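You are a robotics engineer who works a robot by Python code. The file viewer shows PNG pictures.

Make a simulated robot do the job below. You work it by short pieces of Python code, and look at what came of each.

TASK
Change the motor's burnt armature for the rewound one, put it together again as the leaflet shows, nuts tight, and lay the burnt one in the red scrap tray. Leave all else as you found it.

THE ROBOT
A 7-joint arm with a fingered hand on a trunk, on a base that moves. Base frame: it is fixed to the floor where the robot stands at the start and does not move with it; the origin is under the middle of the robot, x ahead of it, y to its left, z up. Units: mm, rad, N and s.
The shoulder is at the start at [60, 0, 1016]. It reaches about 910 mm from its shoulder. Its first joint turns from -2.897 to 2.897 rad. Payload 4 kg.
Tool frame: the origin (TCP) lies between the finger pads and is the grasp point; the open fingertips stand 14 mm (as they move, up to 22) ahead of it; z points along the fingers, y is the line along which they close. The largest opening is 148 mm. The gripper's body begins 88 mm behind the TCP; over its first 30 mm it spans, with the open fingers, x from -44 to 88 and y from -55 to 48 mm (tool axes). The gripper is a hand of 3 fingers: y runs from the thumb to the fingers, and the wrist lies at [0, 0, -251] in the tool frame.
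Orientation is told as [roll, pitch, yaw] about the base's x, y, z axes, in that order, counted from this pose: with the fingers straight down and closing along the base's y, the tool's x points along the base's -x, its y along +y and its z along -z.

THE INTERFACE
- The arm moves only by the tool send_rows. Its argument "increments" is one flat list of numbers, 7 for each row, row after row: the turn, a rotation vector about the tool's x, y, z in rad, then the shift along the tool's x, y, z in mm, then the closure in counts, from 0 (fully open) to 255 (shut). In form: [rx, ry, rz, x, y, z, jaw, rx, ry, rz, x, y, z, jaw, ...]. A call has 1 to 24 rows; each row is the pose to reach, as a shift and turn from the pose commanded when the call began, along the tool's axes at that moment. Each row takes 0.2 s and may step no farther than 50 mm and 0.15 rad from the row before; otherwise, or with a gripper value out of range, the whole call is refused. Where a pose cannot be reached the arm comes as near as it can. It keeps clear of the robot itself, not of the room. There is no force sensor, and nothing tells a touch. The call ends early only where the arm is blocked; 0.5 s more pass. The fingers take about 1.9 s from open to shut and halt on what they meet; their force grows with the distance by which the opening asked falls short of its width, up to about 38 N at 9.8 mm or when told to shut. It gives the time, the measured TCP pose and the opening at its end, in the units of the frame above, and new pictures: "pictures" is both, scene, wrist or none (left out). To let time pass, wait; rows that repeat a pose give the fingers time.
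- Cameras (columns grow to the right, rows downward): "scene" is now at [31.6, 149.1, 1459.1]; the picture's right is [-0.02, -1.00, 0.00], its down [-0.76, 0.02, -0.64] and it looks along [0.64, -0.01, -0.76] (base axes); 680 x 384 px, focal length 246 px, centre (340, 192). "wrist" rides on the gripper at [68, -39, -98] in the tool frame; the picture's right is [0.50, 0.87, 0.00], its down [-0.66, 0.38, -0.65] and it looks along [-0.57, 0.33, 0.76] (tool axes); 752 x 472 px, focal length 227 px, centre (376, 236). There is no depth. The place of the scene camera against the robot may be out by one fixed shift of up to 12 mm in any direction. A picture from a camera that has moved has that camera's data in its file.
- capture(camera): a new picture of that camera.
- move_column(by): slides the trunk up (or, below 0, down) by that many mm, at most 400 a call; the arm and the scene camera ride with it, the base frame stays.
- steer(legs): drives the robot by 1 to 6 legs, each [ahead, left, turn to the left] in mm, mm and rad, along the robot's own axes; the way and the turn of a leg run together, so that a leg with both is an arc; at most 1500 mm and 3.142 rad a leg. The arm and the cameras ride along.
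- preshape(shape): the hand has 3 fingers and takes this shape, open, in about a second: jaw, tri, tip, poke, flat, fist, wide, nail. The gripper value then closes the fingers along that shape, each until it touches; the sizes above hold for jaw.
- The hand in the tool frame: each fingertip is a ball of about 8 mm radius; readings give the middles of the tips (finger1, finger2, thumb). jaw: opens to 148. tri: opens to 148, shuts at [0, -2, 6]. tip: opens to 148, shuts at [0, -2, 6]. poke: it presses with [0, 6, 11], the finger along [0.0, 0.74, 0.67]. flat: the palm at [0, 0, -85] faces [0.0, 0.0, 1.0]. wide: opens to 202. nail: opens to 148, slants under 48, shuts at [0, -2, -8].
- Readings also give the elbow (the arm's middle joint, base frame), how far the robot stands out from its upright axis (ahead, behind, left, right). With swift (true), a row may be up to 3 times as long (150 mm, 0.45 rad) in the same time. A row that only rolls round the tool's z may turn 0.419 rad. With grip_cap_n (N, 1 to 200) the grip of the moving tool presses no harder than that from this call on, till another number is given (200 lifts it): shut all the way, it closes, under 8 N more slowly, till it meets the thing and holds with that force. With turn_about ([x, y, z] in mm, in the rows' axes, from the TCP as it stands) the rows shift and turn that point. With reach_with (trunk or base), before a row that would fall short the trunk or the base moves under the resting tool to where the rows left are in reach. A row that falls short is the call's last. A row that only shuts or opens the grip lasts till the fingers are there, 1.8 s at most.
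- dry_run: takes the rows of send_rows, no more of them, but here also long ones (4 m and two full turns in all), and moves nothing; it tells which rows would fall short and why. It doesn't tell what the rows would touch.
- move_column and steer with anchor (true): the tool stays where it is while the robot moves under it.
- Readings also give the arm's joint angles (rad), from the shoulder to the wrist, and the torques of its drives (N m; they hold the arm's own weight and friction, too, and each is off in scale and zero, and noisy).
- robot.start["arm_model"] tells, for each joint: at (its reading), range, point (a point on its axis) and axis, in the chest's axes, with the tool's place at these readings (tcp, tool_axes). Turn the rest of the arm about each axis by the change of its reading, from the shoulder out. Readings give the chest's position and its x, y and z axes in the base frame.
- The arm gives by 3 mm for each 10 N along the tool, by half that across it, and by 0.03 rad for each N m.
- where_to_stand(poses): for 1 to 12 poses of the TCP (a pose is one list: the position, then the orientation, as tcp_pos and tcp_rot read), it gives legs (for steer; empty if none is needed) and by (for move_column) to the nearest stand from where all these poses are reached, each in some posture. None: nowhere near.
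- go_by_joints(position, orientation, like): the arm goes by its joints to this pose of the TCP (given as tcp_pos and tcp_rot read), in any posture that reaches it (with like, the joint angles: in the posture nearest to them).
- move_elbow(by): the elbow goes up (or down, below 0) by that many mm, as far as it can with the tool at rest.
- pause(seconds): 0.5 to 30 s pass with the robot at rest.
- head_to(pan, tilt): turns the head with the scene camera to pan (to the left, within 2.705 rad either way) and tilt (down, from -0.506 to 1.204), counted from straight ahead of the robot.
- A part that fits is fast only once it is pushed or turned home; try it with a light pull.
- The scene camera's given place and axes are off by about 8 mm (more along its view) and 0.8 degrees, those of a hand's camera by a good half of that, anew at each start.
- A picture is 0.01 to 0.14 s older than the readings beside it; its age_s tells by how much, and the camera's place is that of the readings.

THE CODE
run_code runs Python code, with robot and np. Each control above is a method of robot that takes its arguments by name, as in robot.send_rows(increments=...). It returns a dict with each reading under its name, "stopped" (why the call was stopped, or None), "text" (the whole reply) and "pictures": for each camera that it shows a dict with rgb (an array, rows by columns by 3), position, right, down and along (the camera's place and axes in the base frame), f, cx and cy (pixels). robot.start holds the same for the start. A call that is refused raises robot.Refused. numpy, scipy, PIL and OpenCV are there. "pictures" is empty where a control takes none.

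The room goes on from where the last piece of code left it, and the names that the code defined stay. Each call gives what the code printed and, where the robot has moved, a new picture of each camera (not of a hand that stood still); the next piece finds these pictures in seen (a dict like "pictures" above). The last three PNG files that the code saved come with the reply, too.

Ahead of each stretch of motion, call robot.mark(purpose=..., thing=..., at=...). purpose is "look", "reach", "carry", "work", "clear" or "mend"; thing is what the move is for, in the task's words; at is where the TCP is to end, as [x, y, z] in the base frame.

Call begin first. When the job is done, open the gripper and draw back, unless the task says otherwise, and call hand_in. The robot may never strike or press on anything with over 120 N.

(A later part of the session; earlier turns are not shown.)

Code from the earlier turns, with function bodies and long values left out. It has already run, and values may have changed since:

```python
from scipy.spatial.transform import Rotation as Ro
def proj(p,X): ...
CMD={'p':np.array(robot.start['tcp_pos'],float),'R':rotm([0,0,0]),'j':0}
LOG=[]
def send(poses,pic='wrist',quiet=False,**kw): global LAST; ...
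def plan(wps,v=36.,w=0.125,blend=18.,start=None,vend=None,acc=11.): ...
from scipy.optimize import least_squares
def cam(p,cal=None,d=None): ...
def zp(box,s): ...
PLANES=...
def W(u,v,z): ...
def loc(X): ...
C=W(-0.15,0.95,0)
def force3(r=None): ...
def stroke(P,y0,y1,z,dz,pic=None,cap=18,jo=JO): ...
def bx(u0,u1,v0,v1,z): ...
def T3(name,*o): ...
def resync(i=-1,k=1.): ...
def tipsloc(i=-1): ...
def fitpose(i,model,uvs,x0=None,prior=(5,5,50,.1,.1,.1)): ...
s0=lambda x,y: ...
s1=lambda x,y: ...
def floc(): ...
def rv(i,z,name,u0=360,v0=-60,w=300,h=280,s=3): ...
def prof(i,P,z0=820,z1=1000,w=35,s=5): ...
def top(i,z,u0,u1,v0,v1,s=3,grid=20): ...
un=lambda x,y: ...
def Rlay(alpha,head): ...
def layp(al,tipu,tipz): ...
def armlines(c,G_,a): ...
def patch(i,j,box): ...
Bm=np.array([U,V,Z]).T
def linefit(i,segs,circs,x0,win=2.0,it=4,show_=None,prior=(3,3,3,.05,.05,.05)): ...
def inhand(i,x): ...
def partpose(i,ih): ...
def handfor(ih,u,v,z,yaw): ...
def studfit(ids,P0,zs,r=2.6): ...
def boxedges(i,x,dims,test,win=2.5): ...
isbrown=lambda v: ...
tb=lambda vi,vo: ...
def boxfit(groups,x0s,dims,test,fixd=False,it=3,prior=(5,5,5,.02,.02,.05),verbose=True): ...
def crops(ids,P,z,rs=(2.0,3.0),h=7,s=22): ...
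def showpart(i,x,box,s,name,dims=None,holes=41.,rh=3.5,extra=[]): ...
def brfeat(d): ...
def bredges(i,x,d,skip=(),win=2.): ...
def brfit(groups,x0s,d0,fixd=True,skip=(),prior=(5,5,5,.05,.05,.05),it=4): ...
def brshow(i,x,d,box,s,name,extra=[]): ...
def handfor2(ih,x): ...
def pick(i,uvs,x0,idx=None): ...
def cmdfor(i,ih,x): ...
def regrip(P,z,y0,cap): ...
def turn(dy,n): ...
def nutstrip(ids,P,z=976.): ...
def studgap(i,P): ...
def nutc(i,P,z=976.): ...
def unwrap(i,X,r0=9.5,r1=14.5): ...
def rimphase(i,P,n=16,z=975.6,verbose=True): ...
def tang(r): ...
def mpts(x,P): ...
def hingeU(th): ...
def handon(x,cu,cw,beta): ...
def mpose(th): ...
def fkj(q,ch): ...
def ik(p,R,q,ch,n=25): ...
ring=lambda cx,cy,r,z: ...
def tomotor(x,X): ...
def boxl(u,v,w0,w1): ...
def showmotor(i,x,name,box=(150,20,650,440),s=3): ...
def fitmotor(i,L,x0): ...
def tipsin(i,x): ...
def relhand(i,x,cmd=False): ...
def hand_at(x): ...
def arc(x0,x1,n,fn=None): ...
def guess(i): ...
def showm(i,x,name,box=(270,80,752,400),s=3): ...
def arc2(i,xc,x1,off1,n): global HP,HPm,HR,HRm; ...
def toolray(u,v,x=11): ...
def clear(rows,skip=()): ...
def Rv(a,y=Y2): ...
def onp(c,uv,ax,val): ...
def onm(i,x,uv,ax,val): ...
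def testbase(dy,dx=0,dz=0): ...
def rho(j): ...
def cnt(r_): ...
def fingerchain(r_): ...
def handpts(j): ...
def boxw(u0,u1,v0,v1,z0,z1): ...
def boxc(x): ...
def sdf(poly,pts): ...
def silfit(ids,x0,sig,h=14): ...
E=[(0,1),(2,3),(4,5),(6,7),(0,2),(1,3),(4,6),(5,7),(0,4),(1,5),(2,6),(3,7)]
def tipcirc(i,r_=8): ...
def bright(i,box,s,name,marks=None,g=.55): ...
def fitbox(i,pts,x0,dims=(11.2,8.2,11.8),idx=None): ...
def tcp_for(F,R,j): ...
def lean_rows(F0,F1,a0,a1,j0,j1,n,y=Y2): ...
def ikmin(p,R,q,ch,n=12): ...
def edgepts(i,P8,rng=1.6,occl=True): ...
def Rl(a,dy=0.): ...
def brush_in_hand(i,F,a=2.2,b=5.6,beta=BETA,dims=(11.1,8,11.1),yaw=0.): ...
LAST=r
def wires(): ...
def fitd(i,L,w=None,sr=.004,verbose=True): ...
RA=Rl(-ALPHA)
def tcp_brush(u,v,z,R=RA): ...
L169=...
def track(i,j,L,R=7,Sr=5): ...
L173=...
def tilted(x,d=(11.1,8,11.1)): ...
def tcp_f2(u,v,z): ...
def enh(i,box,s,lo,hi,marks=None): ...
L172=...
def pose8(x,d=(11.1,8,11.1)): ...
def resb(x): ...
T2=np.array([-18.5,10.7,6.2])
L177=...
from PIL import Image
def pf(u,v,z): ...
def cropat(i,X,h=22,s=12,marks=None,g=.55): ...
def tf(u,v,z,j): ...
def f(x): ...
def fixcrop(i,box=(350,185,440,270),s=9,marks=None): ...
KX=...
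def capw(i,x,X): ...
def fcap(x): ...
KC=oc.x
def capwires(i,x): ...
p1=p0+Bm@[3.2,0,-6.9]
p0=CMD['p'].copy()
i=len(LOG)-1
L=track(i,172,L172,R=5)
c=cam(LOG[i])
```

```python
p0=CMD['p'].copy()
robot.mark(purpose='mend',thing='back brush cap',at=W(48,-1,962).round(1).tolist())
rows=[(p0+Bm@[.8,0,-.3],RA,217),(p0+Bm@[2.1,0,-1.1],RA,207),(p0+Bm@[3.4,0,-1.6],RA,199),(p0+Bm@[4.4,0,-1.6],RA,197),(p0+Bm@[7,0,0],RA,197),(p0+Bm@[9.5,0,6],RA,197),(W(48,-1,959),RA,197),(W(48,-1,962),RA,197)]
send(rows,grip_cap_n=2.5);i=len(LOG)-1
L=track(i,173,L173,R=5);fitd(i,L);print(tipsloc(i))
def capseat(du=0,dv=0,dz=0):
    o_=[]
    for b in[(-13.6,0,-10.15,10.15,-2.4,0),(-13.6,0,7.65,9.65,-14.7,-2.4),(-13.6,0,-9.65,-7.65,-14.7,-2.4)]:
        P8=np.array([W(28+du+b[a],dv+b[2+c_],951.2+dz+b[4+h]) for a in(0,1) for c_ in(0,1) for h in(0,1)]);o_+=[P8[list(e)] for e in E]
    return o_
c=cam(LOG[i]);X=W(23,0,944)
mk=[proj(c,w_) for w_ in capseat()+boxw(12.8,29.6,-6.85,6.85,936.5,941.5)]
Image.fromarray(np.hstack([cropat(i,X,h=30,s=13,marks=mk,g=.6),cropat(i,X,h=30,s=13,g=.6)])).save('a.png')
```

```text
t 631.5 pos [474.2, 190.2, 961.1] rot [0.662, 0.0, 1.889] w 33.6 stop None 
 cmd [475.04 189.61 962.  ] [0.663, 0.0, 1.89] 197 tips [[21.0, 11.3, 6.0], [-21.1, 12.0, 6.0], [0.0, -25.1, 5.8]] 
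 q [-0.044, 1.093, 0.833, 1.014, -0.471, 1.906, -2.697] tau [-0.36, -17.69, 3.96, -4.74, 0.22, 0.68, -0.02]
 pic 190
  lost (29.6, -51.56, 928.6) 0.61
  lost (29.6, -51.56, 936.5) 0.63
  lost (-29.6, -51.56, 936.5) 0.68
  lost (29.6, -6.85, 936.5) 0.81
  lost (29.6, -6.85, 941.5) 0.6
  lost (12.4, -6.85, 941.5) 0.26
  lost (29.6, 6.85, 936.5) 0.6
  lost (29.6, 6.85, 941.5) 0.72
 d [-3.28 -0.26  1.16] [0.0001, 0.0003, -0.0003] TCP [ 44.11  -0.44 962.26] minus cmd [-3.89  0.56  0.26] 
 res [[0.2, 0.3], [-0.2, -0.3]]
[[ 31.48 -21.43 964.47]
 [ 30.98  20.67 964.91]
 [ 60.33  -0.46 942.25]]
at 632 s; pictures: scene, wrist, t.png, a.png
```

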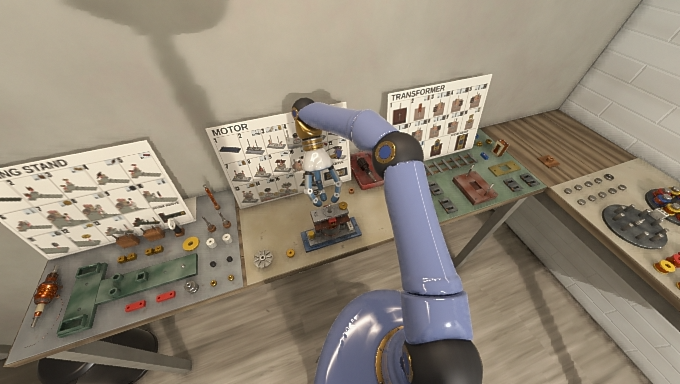

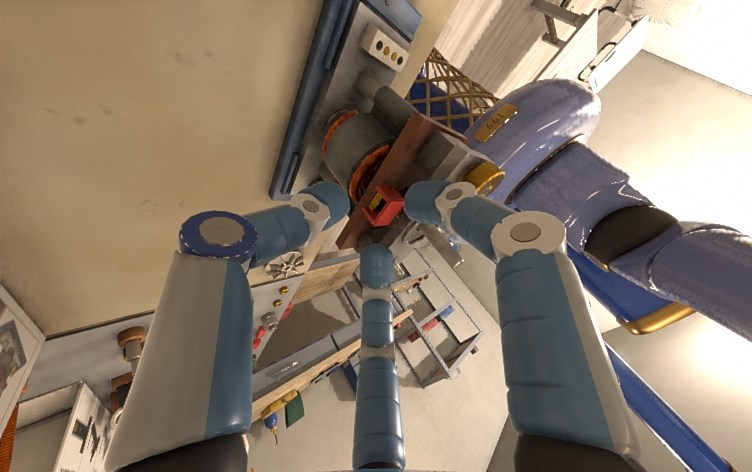

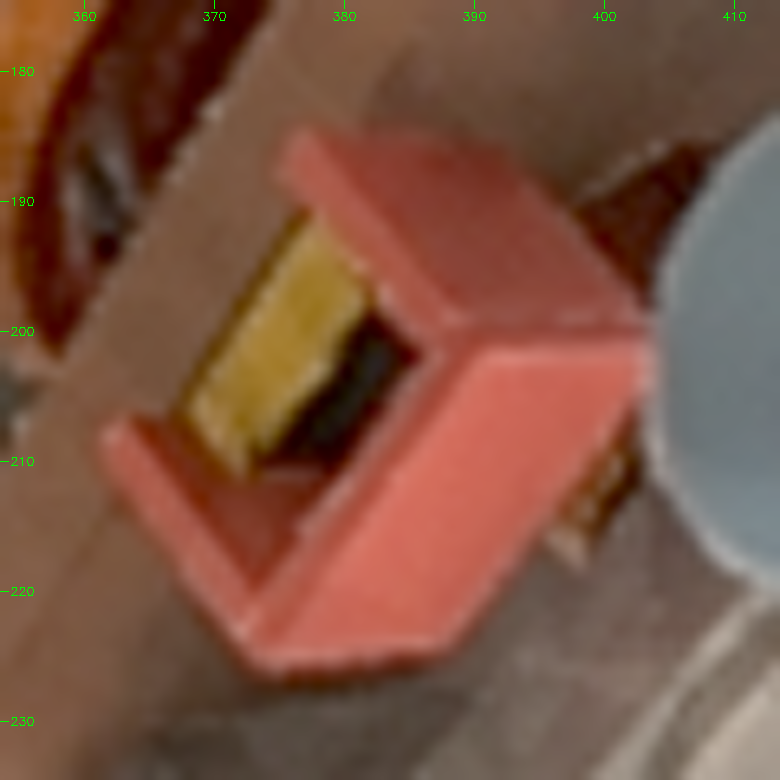

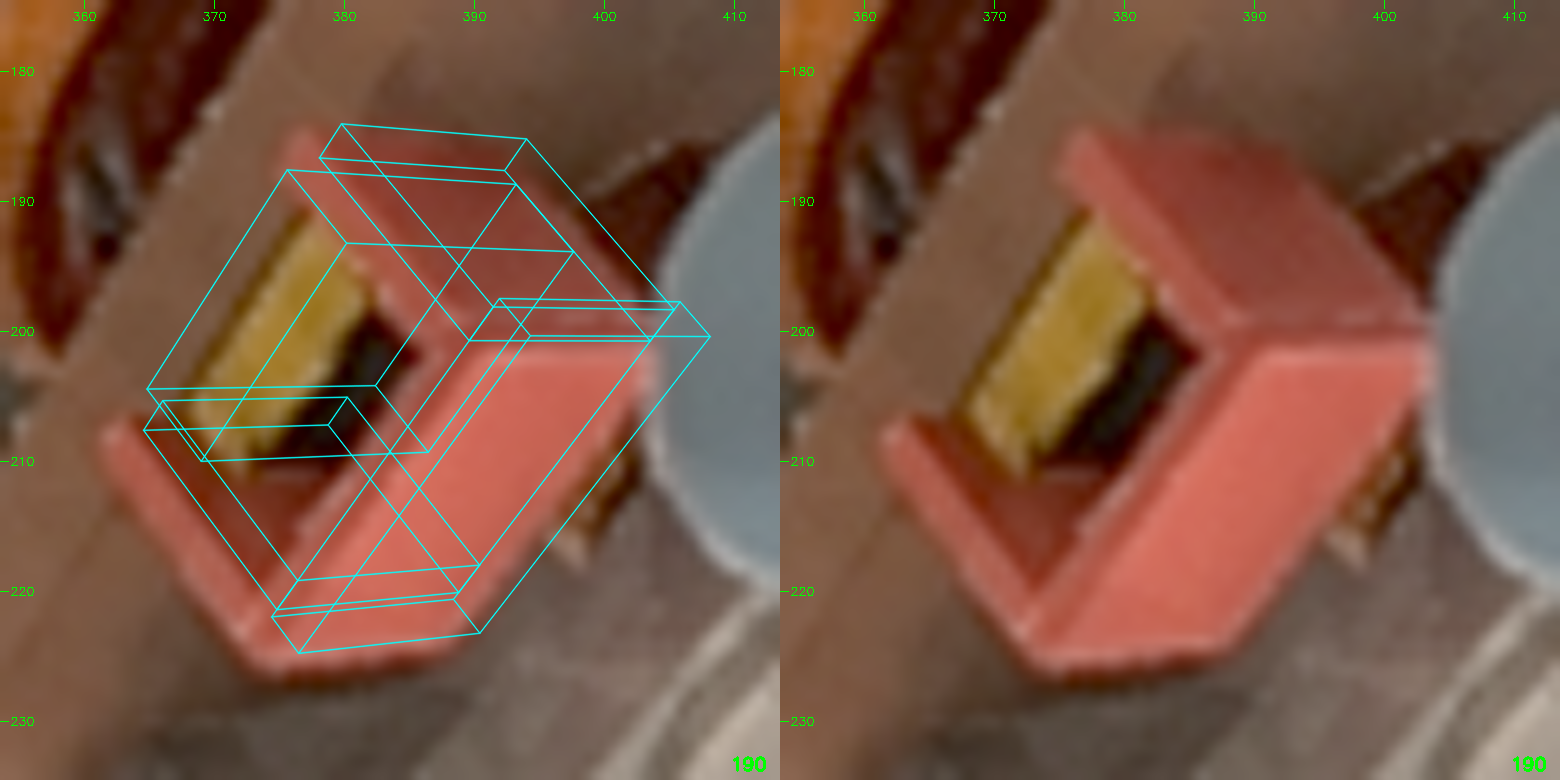

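```python
i=190;c=cam(LOG[i])
bright(i,(400,100,480,170),12,'a.png',[proj(c,w_) for w_ in wires()])
bright(i,(325,180,410,260),12,'b.png',None)
```

```text
at 632 s; pictures: a.png, b.png
```

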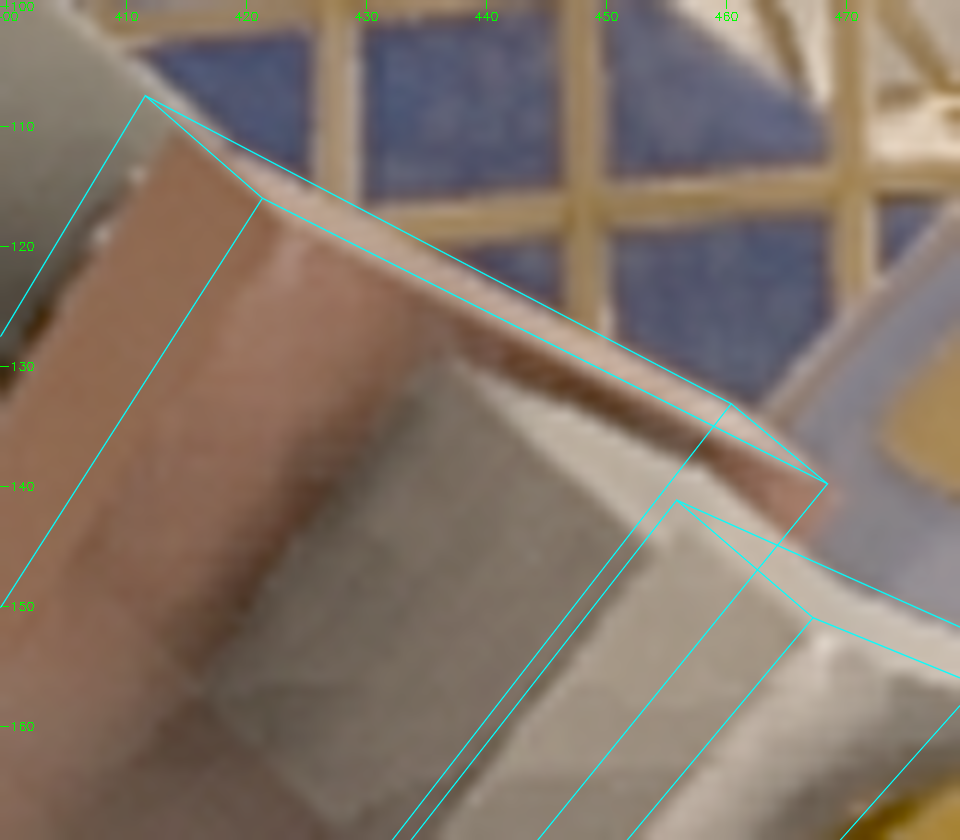

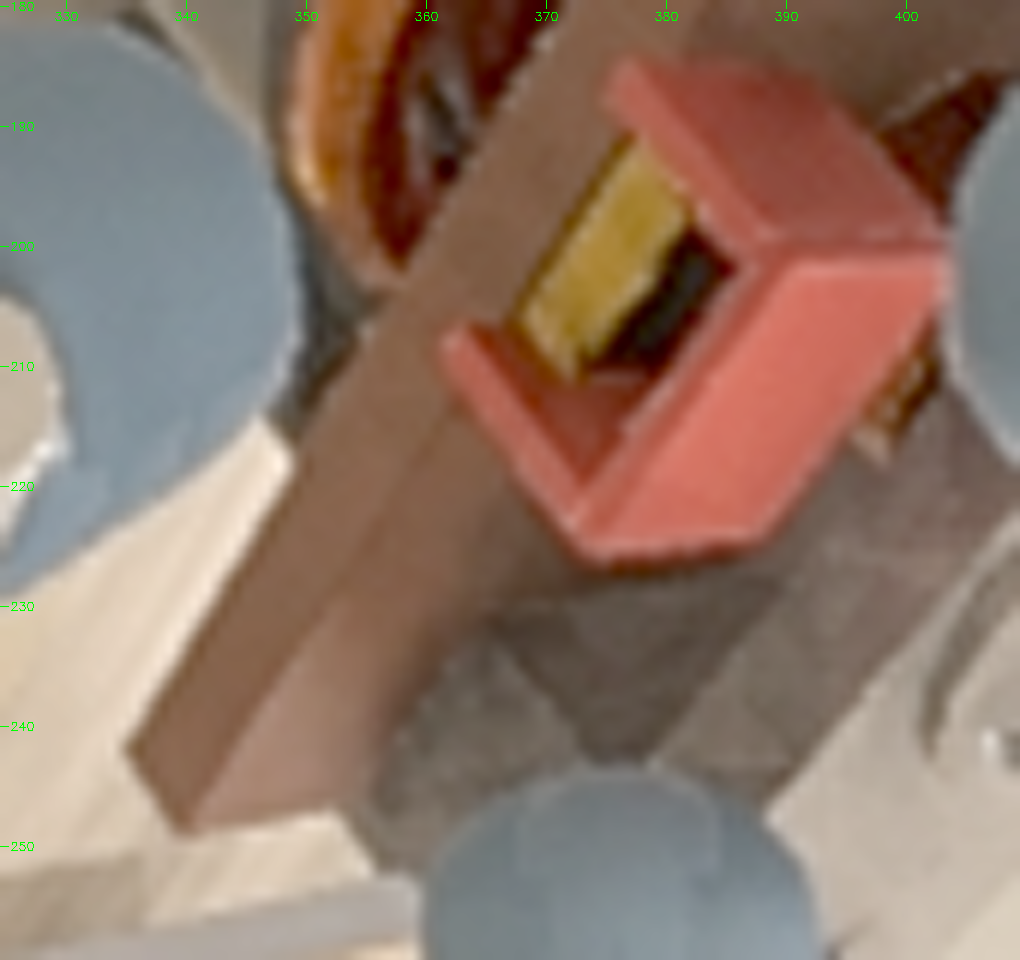

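```python
za=zp((400,100),12);zb=zp((325,180),12)
L190=[((29.6,-51.56,928.6),za(172,131)),((29.6,-51.56,936.5),za(283,229)),((-29.6,-51.56,936.5),za(842,499)),((29.6,51.56,928.6),zb(122,748)),((29.6,51.56,936.5),zb(183,839)),((20.4,-51.9,954.5),za(664,541)),((20.4,-51.9,962.5),za(811,644)),((29.6,6.85,936.5),zb(512,316)),((29.6,6.85,941.5),zb(567,386))]
fitd(190,L190);print(tipsloc(190))
KX2=np.array([(0,10.15,0),(-13.6,10.15,0),(0,-10.15,0),(0,9.65,-14.7),(0,7.65,-14.7),(0,-9.65,-14.7),(0,-7.65,-14.7),(-13.6,-9.65,-14.7)])
K190=np.array([zb(590,563),zb(762,541),zb(790,262),zb(436,350),zb(458,322),zb(626,56),zb(604,92),zb(806,72)])
def fitcap(i,uv,X=KX2):
    c=cam(LOG[i])
    f=lambda x:np.r_[(proj(c,C+(Ro.from_rotvec(x[3:]).apply(X)+x[:3])@Bm.T)-uv).ravel()/.4,x[1]/.6,x[3:]/.05]
    o_=least_squares(f,[30,0,951,0,0,0]);print('cap',o_.x.round(2),np.abs(o_.fun).max().round(1));return o_.x
xc=fitcap(190,K190)
```

```text
d [-0.72 -1.32  0.82] [-0.002, -0.0009, -0.0069] TCP [ 46.67  -1.5  961.92] minus cmd [-1.33 -0.5  -0.08] 
 res [[-0.6, 0.6], [-0.2, 0.8], [-0.3, 0.4], [-0.2, -0.4], [-0.4, -0.1], [1.2, -1.2], [0.3, 0.0], [0.1, 0.1], [-0.3, -0.3]]
[[ 33.9  -22.4  964.17]
 [ 33.68  19.71 964.51]
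 [ 62.92  -1.66 941.93]]
cap [ 34.25  -0.95 951.64  -0.     0.01   0.01] 1.6
at 632 s; pictures: none, as the robot has not moved
```

```python
offA=np.array([-1.3,-.7,0.])
robot.mark(purpose='mend',thing='back brush cap',at=tf(36.1,0,945.7,240).round(1).tolist())
rows=plan([(tf(43.5,0,958,236),RA,236,8),(tf(44,0,945.7,240),RA,240,6),(tf(36.1,0,945.7,240),RA,240,2.2)],v=8,blend=2.5)
print(len(rows),clear(rows))
send(rows);i=len(LOG)-1
L=track(i,172,L172,R=5);fitd(i,L);print(tipsloc(i))
c=cam(LOG[i]);X=W(23,0,944)
mk=[proj(c,w_) for w_ in capseat()+boxw(12.8,29.6,-6.85,6.85,936.5,941.5)]
Image.fromarray(np.hstack([cropat(i,X,h=30,s=13,marks=mk,g=.6),cropat(i,X,h=30,s=13,g=.6)])).save('a.png')
```

```text
8 {'foot': (80.4, 7), 'body': (11.5, 7), 'plate': (4.1, 7), 'caps': (0.9, 7), 'brk': (9.7, 7), 'shaft': (29.2, 0), 'nutR': (20.1, 0), 'studL': (34.8, 0), 'capac': (75.3, 7), 'peg': (112.9, 4), 'bearing': (114.9, 4), 'mat': (100.0, 7), 'fan': (202.2, 7), 'nutL': (155.0, 7), 'leaf': (1.8, 2)}
t 633.4 pos [470.2, 189.8, 946.4] rot [0.663, 0.001, 1.891] w 8.8 stop None 
 cmd [472.76 190.65 946.47] [0.663, 0.0, 1.89] 240.0 tips [[10.9, 5.8, 5.9], [-11.3, 7.4, 6.0], [0.3, -13.3, 6.5]] 
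 q [-0.038, 1.105, 0.827, 1.044, -0.476, 1.871, -2.693] tau [-0.02, -18.15, 4.1, -4.58, 0.27, 0.59, 0.0]
 pic 191
  lost (29.6, -51.56, 928.6) 0.75
  lost (29.6, -6.85, 936.5) 0.0
  lost (29.6, 6.85, 936.5) 0.77
  lost (29.6, 6.85, 941.5) 0.34
 d [ 1.23 -1.31  1.11] [-0.0064, 0.0158, -0.0066] TCP [ 44.7   -0.61 947.51] minus cmd [-1.46 -1.31  1.04] 
 res [[-0.7, 1.0], [1.3, 1.6], [-0.3, -0.8], [-0.4, 0.0], [0.1, -0.8], [0.2, -0.8]]
[[ 36.42 -11.48 946.64]
 [ 35.23  10.74 947.4 ]
 [ 50.97  -1.05 934.1 ]]
at 633 s; pictures: scene, wrist, t.png, a.png
```

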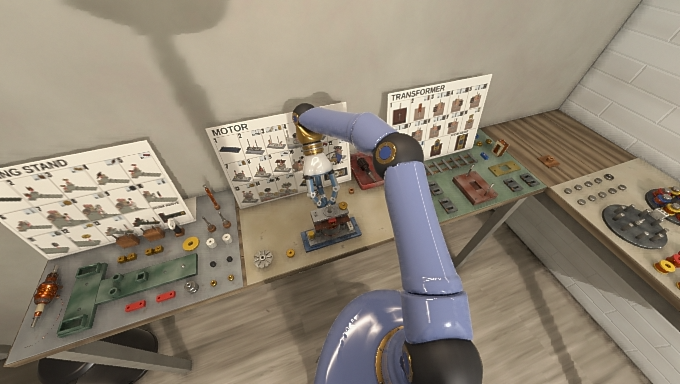

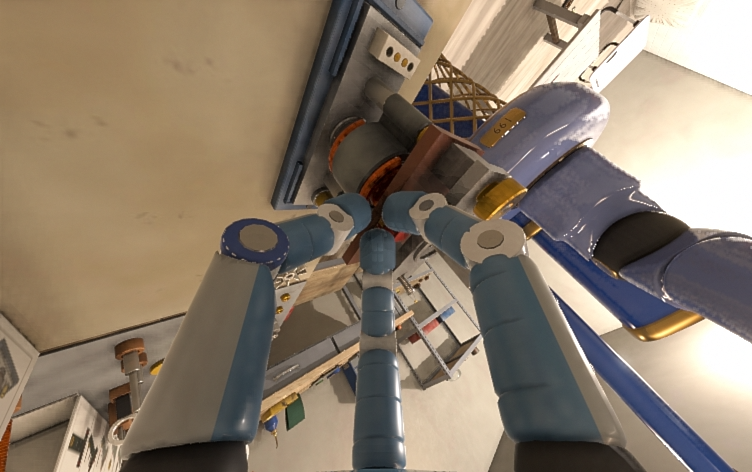

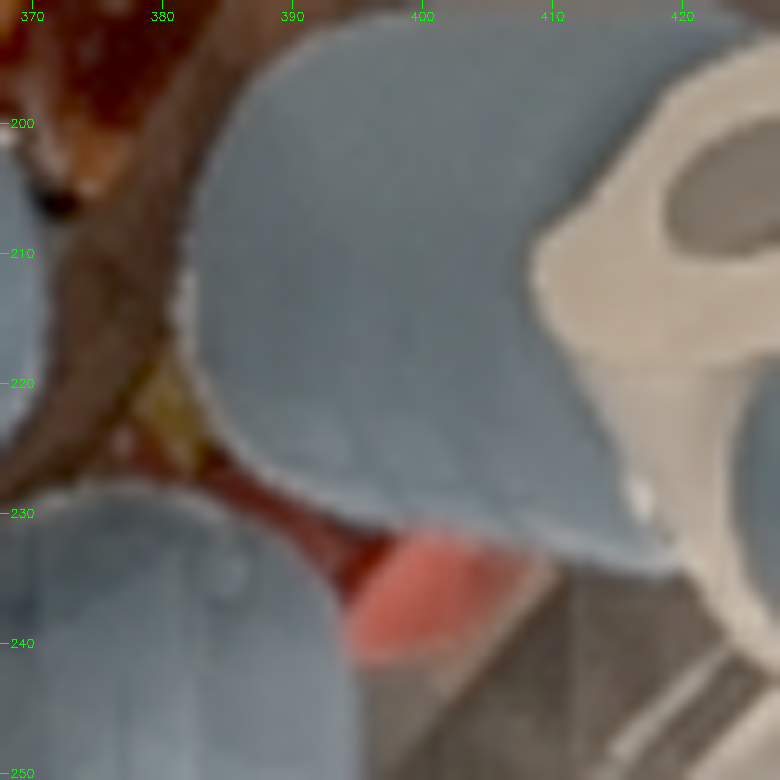

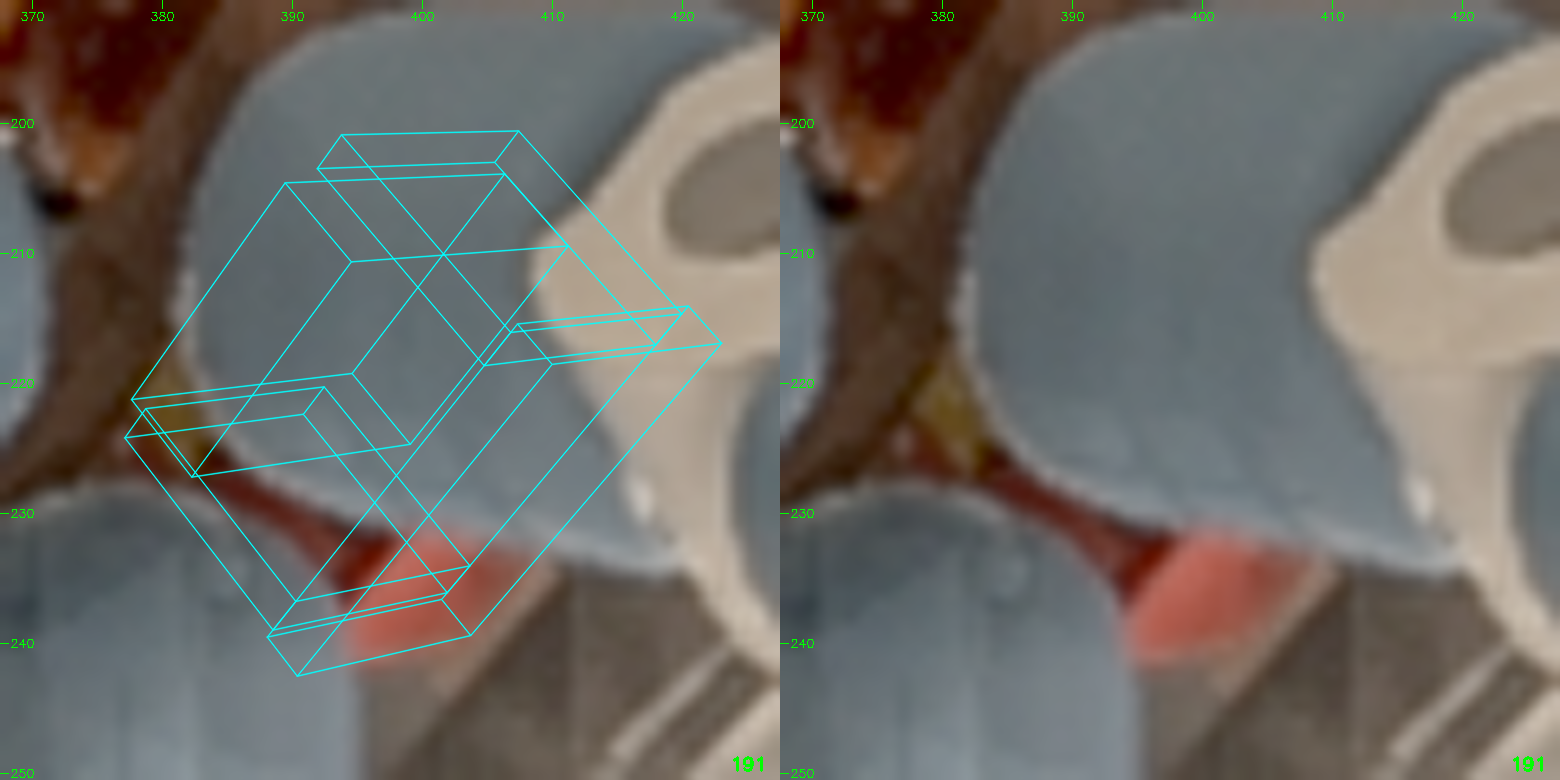

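```python
def tf2(u,v,z): return W(u,v,z)-RA@T2-Bm@offA
robot.mark(purpose='mend',thing='back brush cap',at=tf2(30.5,0,963).round(1).tolist())
p0=CMD['p'].copy()
rows=plan([(p0+Bm@[4,0,1],RA,240,4),(p0+Bm@[5.5,-5,13],RA,228,8),(tf2(30.5,0,963),RA,206,8)],v=8,blend=3)
print(len(rows),clear(rows))
send(rows);i=len(LOG)-1
L=track(i,177,L177,R=5);fitd(i,L);print(tipsloc(i))
c=cam(LOG[i]);X=W(23,0,944)
mk=[proj(c,w_) for w_ in capseat()+boxw(12.8,29.6,-6.85,6.85,936.5,941.5)]
Image.fromarray(np.hstack([cropat(i,X,h=30,s=13,marks=mk,g=.6),cropat(i,X,h=30,s=13,g=.6)])).save('a.png')
```

```text
5 {'foot': (82.1, 0), 'body': (14.2, 0), 'plate': (7.3, 0), 'caps': (3.6, 4), 'brk': (3.9, 4), 'shaft': (19.4, 4), 'nutR': (9.9, 4), 'studL': (38.1, 4), 'capac': (77.5, 0), 'peg': (114.3, 0), 'bearing': (117.0, 0), 'mat': (101.1, 0), 'fan': (203.3, 0), 'nutL': (156.9, 0), 'leaf': (4.9, 1)}
t 634.8 pos [475.7, 172.9, 960.3] rot [0.663, 0.001, 1.891] w 27.7 stop None 
 cmd [476.56 172.42 961.3 ] [0.663, 0.0, 1.89] 206.0 tips [[19.3, 11.0, 6.4], [-18.5, 10.3, 6.5], [0.6, -21.7, 6.4]] 
 q [-0.002, 1.075, 0.829, 1.056, -0.476, 1.894, -2.719] tau [-0.54, -17.28, 3.94, -4.87, 0.16, 0.68, -0.01]
 pic 192
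  lost (29.6, -6.85, 936.5) 0.81
  lost (29.6, -6.85, 941.5) 0.72
  lost (29.6, 6.85, 936.5) 0.76
  lost (29.6, 6.85, 941.5) 0.78
 d [-1.65 -1.55  0.28] [-0.0073, -0.0016, -0.0002] TCP [ 41.73 -18.63 960.58] minus cmd [-2.31 -0.83 -0.72] 
 res [[-0.2, 0.3], [0.4, 0.4], [0.2, -0.6], [0.0, 0.5], [-0.6, -0.8]]
[[ 29.14 -37.93 962.44]
 [ 29.6   -0.13 961.62]
 [ 54.93 -19.37 942.21]]
at 635 s; pictures: scene, wrist, t.png, a.png
```

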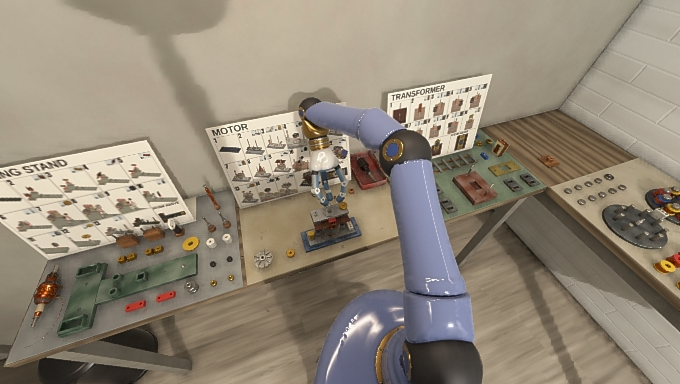

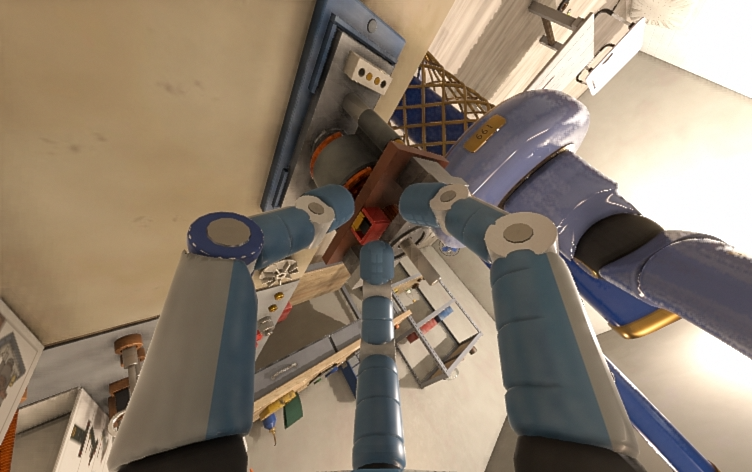

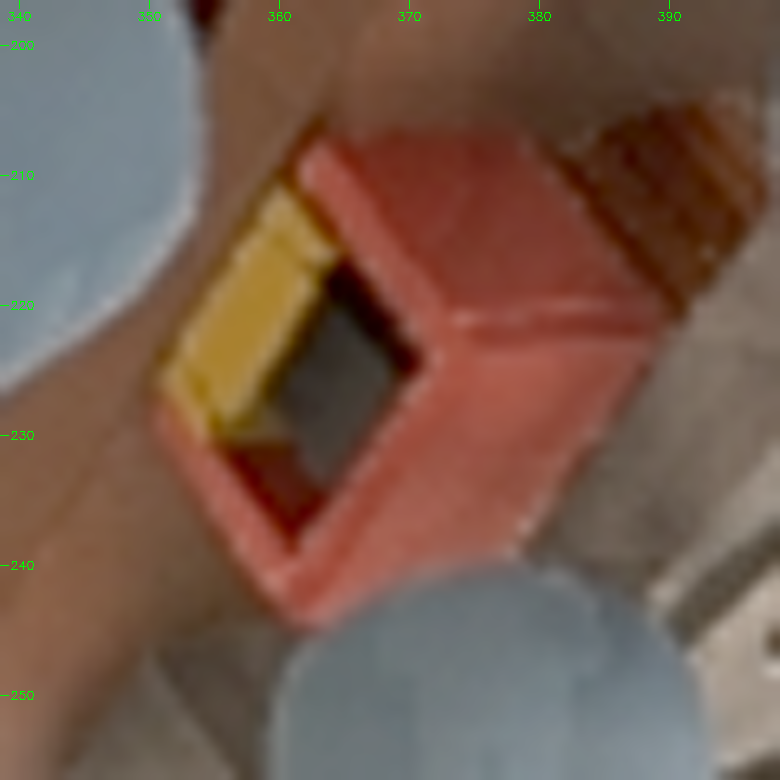

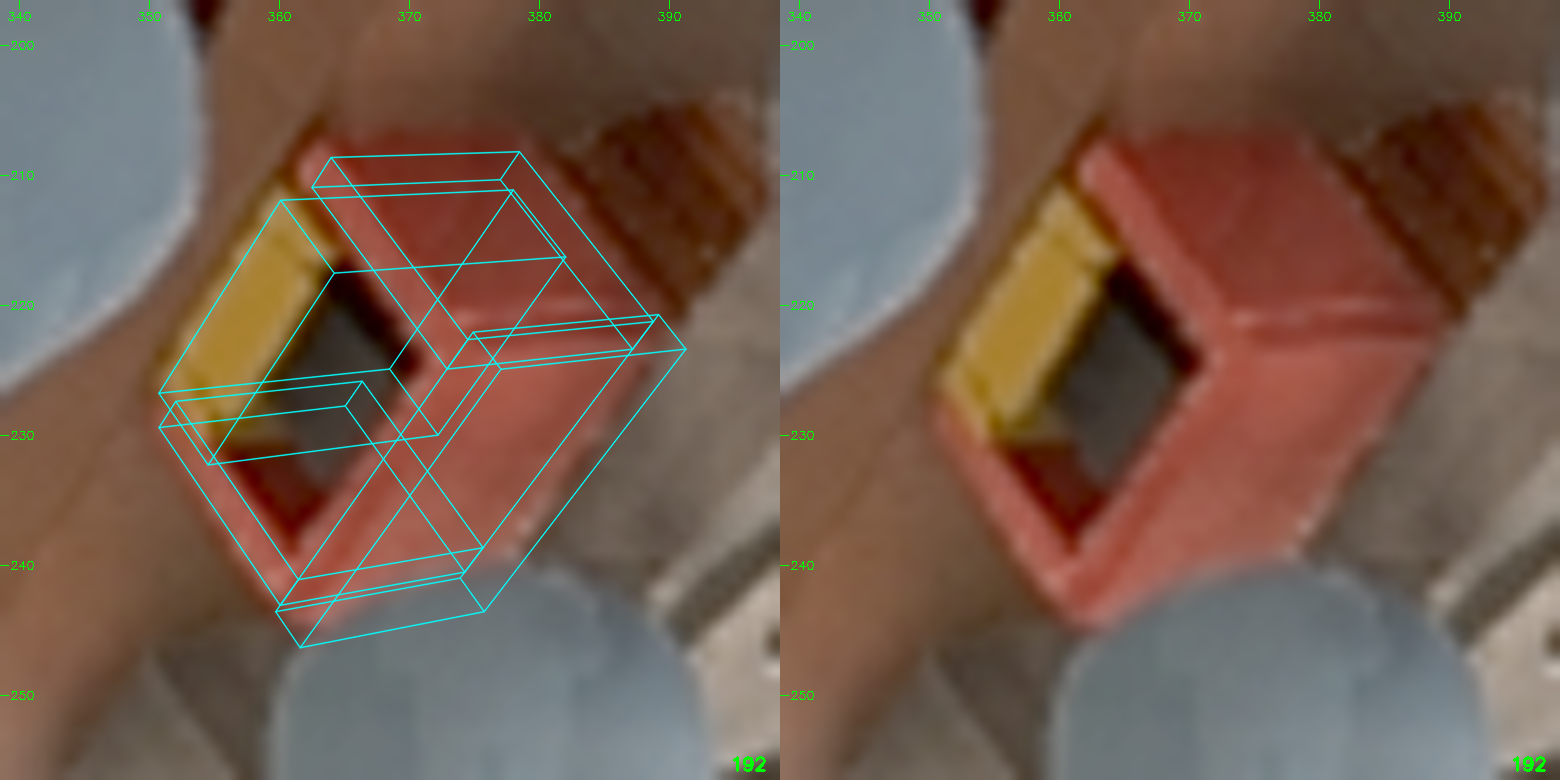

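```python
p0=CMD['p'].copy();tau0=np.array(LAST['joint torques'])
robot.mark(purpose='mend',thing='back brush cap',at=(p0+Bm@[-1.3,.3,-5]).round(1).tolist())
send([(p0+Bm@d_,RA,206) for d_ in([-.5,.3,-1],[-.6,.3,-2.4],[-.9,.3,-3.6],[-1.2,.3,-4.5],[-1.3,.3,-5])],grip_cap_n=8);i=len(LOG)-1
print(np.array(LAST['joint torques'])-tau0)
L=track(i,177,L177,R=5);fitd(i,L);print(tipsloc(i))
c=cam(LOG[i]);X=W(23,0,944)
mk=[proj(c,w_) for w_ in capseat()+boxw(12.8,29.6,-6.85,6.85,936.5,941.5)]
Image.fromarray(np.hstack([cropat(i,X,h=30,s=13,marks=mk,g=.6),cropat(i,X,h=30,s=13,g=.6)])).save('a.png')
```

```text
t 636.0 pos [474.8, 172.9, 955.9] rot [0.663, 0.001, 1.891] w 28.1 stop None 
 cmd [475.23 172.3  956.3 ] [0.663, 0.0, 1.89] 206 tips [[19.3, 11.0, 6.4], [-18.5, 10.3, 6.5], [0.6, -21.7, 6.4]] 
 q [-0.002, 1.079, 0.827, 1.063, -0.478, 1.881, -2.717] tau [-0.34, -17.22, 3.85, -4.62, 0.19, 0.66, -0.02]
 pic 193
[ 0.2   0.06 -0.09  0.25  0.03 -0.02 -0.01]
  lost (29.6, -6.85, 936.5) 0.74
  lost (29.6, -6.85, 941.5) 0.72
  lost (29.6, 6.85, 941.5) 0.75
 d [-0.62 -1.15  1.12] [-0.0015, 0.0013, 0.0012] TCP [ 41.91 -17.94 957.02] minus cmd [-0.84 -0.44  0.72] 
 res [[-0.3, 0.5], [-0.0, 0.0], [0.4, -0.2], [-0.1, 0.4], [-0.4, -0.1], [0.4, -0.6]]
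[[ 29.35 -37.27 958.81]
 [ 29.75   0.53 958.2 ]
 [ 55.05 -18.56 938.6 ]]
at 636 s; pictures: scene, wrist, t.png, a.png
```

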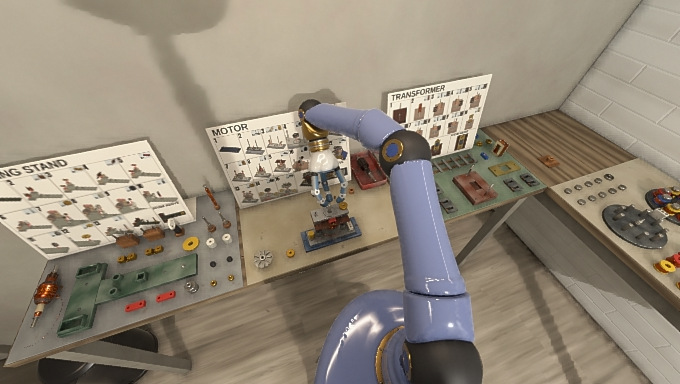

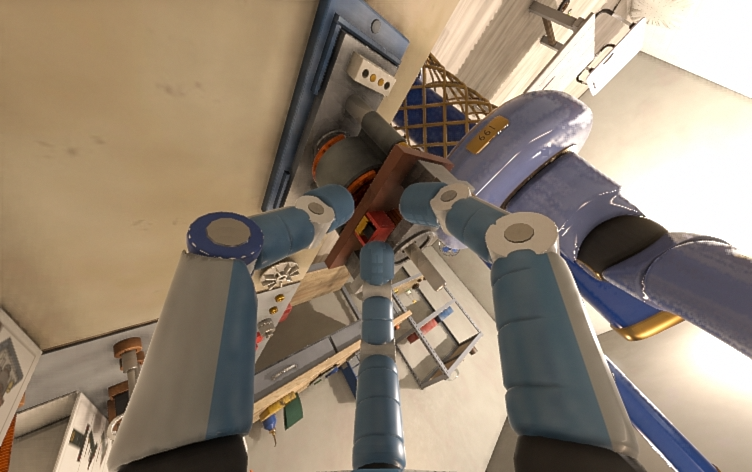

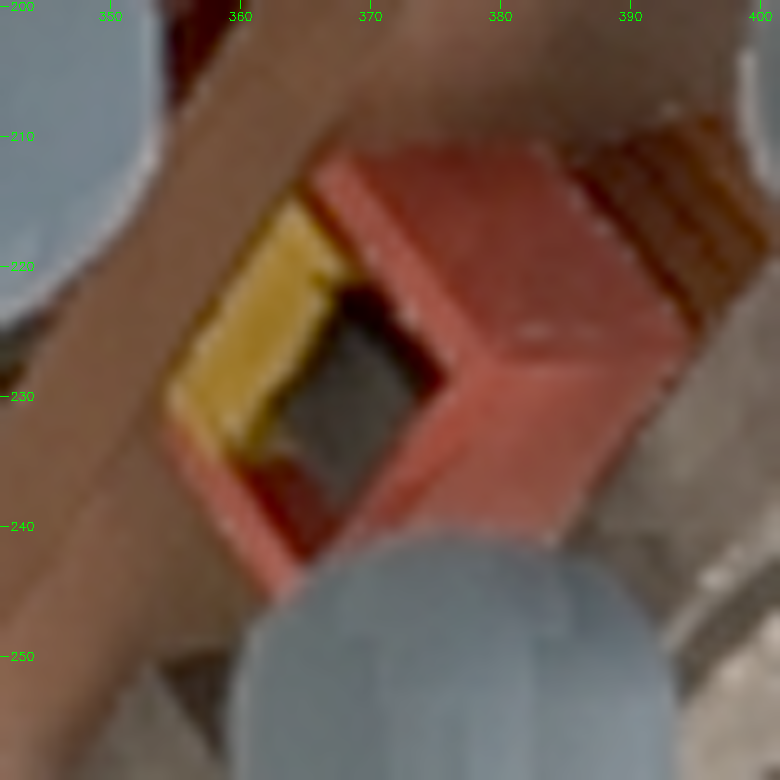

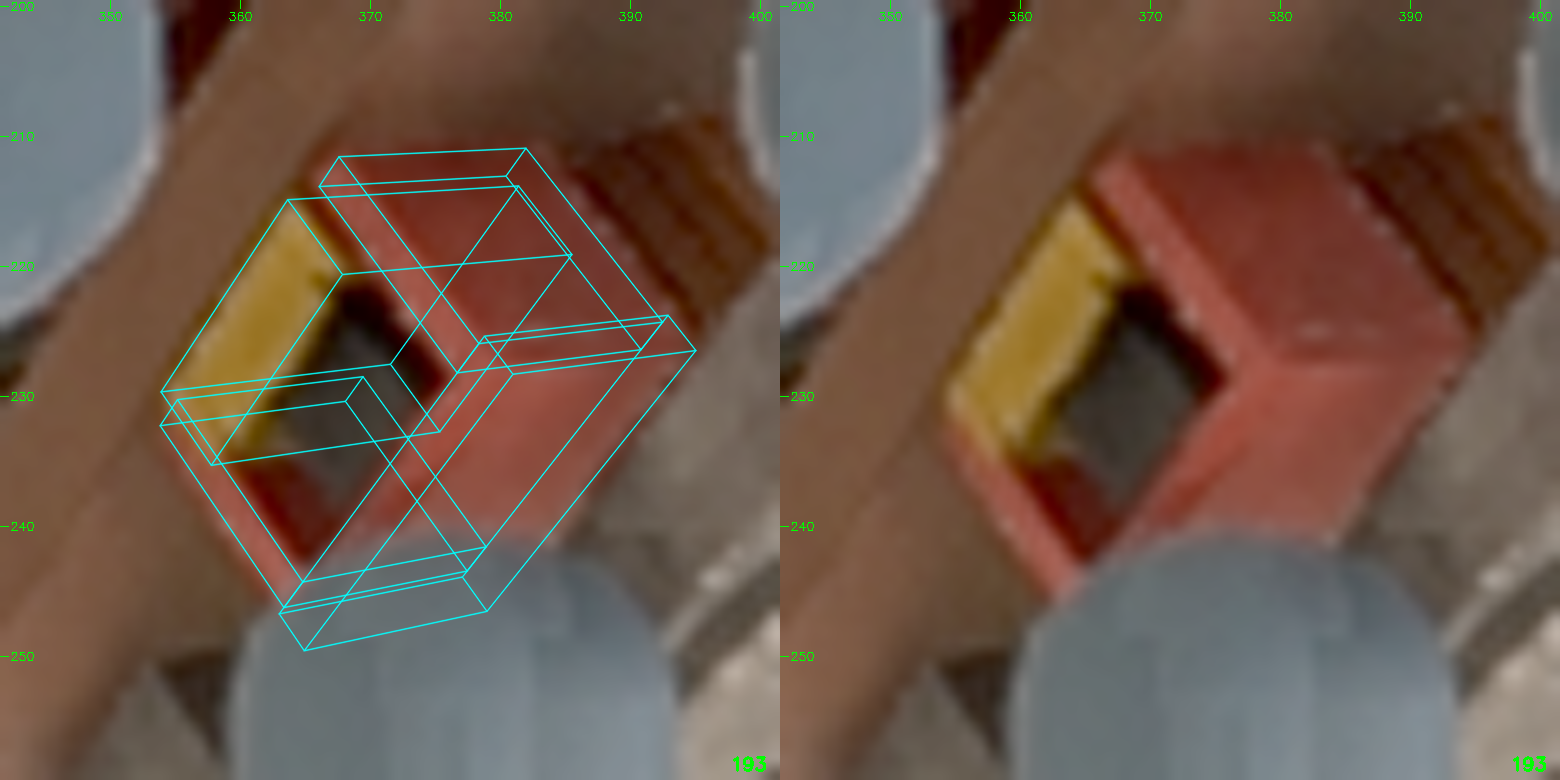

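```python
p1=CMD['p'].copy()
robot.mark(purpose='mend',thing='back brush cap',at=(p1+Bm@[-.7,0,-2.2]).round(1).tolist())
send([(p1+Bm@d_,RA,206) for d_ in([-.35,0,-1.1],[-.7,0,-2.2])]);i=len(LOG)-1
print(np.array(LAST['joint torques'])-tau0)
L=track(i,177,L177,R=5);fitd(i,L);print(tipsloc(i))
c=cam(LOG[i]);X=W(23,0,944)
mk=[proj(c,w_) for w_ in capseat()+boxw(12.8,29.6,-6.85,6.85,936.5,941.5)]
Image.fromarray(np.hstack([cropat(i,X,h=30,s=13,marks=mk,g=.6),cropat(i,X,h=30,s=13,g=.6)])).save('a.png')
```

```text
t 636.7 pos [474.9, 172.2, 953.5] rot [0.663, 0.001, 1.891] w 28.2 stop None 
 cmd [474.56 172.08 954.1 ] [0.663, 0.0, 1.89] 206 tips [[19.3, 11.0, 6.4], [-18.5, 10.3, 6.5], [0.6, -21.7, 6.4]] 
 q [0.002, 1.079, 0.826, 1.072, -0.478, 1.876, -2.717] tau [-0.29, -16.9, 3.73, -4.58, 0.2, 0.59, -0.01]
 pic 194
[ 0.25  0.38 -0.21  0.29  0.04 -0.09  0.  ]
  lost (-29.6, -51.56, 936.5) 0.84
 d [-1.62 -0.88  1.44] [0.0006, 0.0002, -0.0009] TCP [ 40.79 -18.37 954.94] minus cmd [-1.26 -0.87  0.84] 
 res [[0.3, 0.4], [-0.5, -0.6], [-0.1, 0.2], [-0.6, -0.3], [0.1, 0.5], [-0.2, 0.3], [0.4, -0.2], [0.5, -0.2]]
[[ 28.19 -37.68 956.67]
 [ 28.67   0.12 956.15]
 [ 53.95 -18.98 936.54]]
at 637 s; pictures: scene, wrist, t.png, a.png
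```

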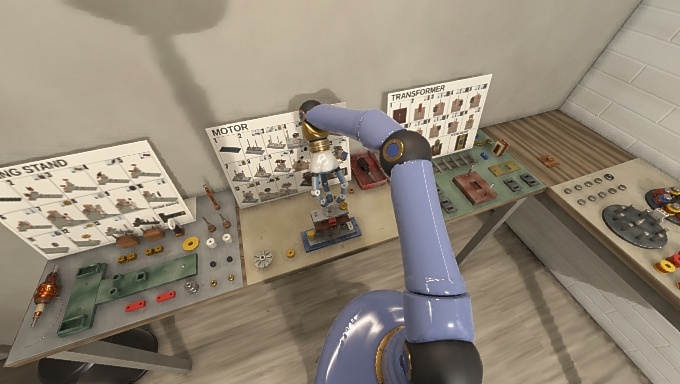

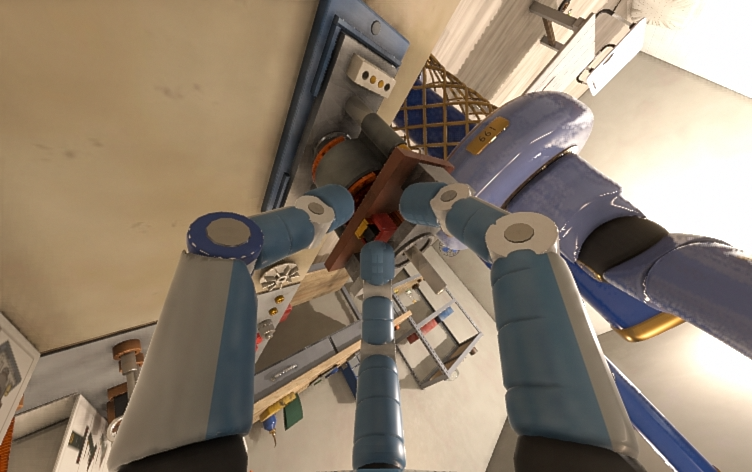

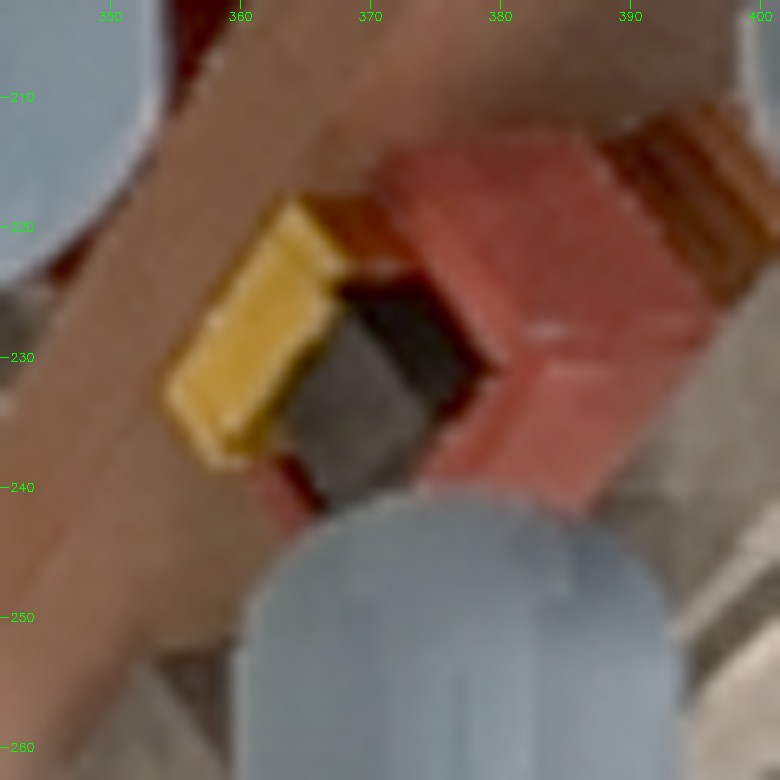

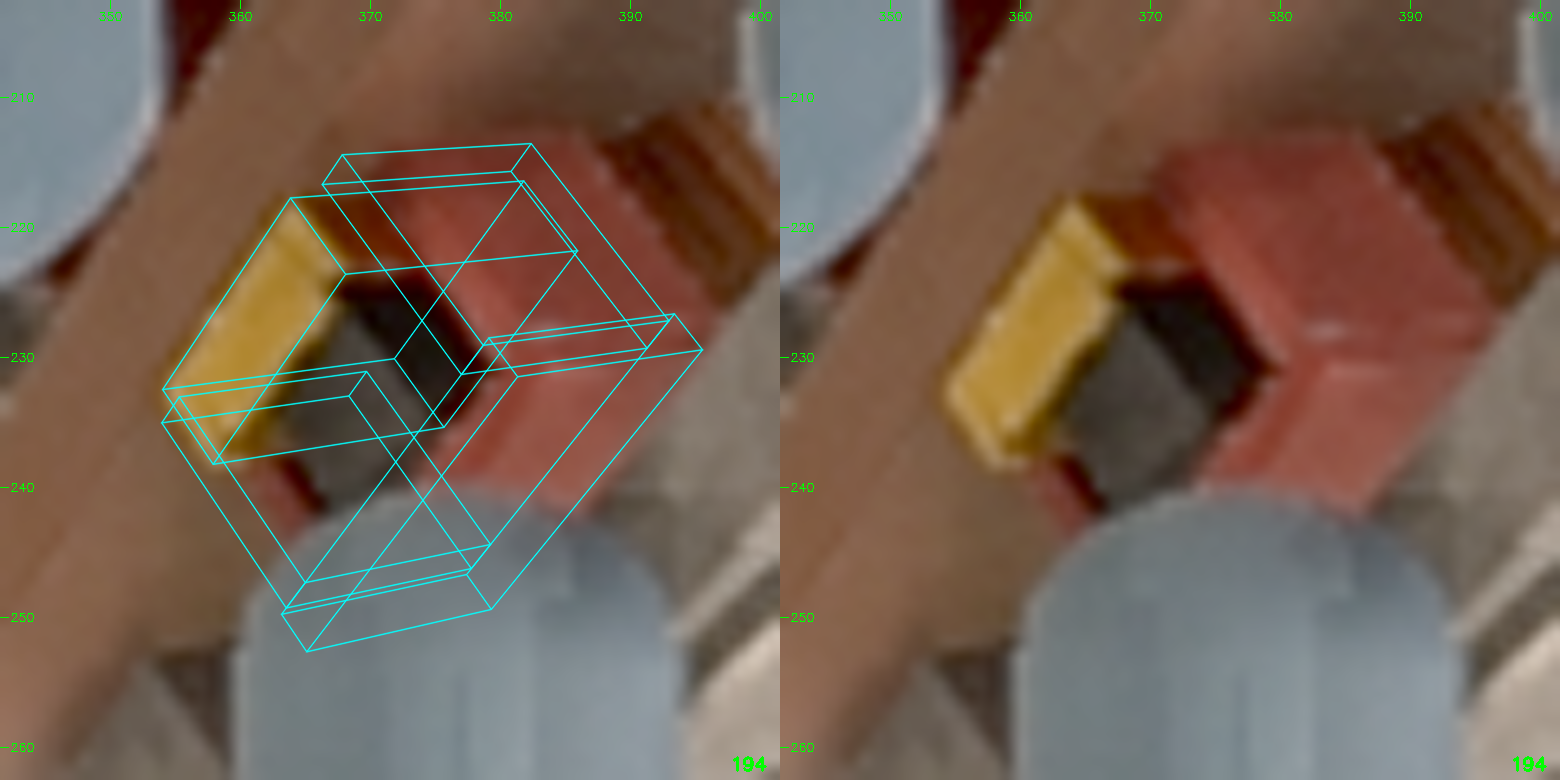

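```python
for i,p in enumerate(LOG):
    if p.get('cam')!='wrist': continue
    c=cam(p);X=W(-24,0,946);v_=X-c['position']
    if v_@c['along']<40: continue
    uv=proj(c,X);cp=loc(c['position'])
    if 0<uv[0]<752 and 0<uv[1]<472 and np.linalg.norm(v_)<210 and cp[0]<-25 and (i<25 or i>135): print(i,uv.round(0),int(np.linalg.norm(v_)),cp.round(0))
print(PLANES['leaf'])
```

```text
2 [375. 132.] 194 [ -76.   18. 1133.]
3 [377. 139.] 161 [ -74.   -2. 1100.]
4 [378. 148.] 146 [ -74.   -2. 1083.]
5 [378. 143.] 154 [ -74.   -2. 1092.]
6 [258. 133.] 193 [ -74.   83. 1114.]
10 [378. 147.] 146 [ -73.   -2. 1084.]
11 [379. 158.] 130 [ -73.   -2. 1067.]
12 [378. 155.] 133 [ -73.   -2. 1070.]
13 [378. 159.] 130 [ -73.   -2. 1066.]
14 [378. 145.] 150 [ -73.   -2. 1088.]
15 [379. 175.] 121 [ -77.   -2. 1055.]
16 [376. 175.] 119 [ -76.   -1. 1053.]
17 [379. 178.] 118 [ -77.   -2. 1051.]
18 [379. 173.] 120 [ -76.   -2. 1054.]
19 [380. 163.] 131 [ -76.   -3. 1066.]
20 [444. 145.] 157 [ -74.  -43. 1089.]
21 [453. 163.] 139 [ -75.  -45. 1068.]
22 [454. 163.] 138 [ -75.  -45. 1067.]
23 [437. 231.] 163 [ -34. -109. 1068.]
24 [432. 230.] 165 [ -31. -109. 1070.]
146 [414. 330.] 93 [ -58.  -65. 1004.]
147 [387. 285.] 97 [-84. -66. 985.]
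148 [390. 282.] 98 [-86. -65. 986.]
{'O': array([ 594.43,  509.27, 1136.54]), 'ex': array([ 0.29, -0.96,  0.  ]), 'ey': array([-0.16, -0.05, -0.99]), 'w': 420, 'h': 320, 's': 1.5}
at 637 s; pictures: none, as the robot has not moved
```

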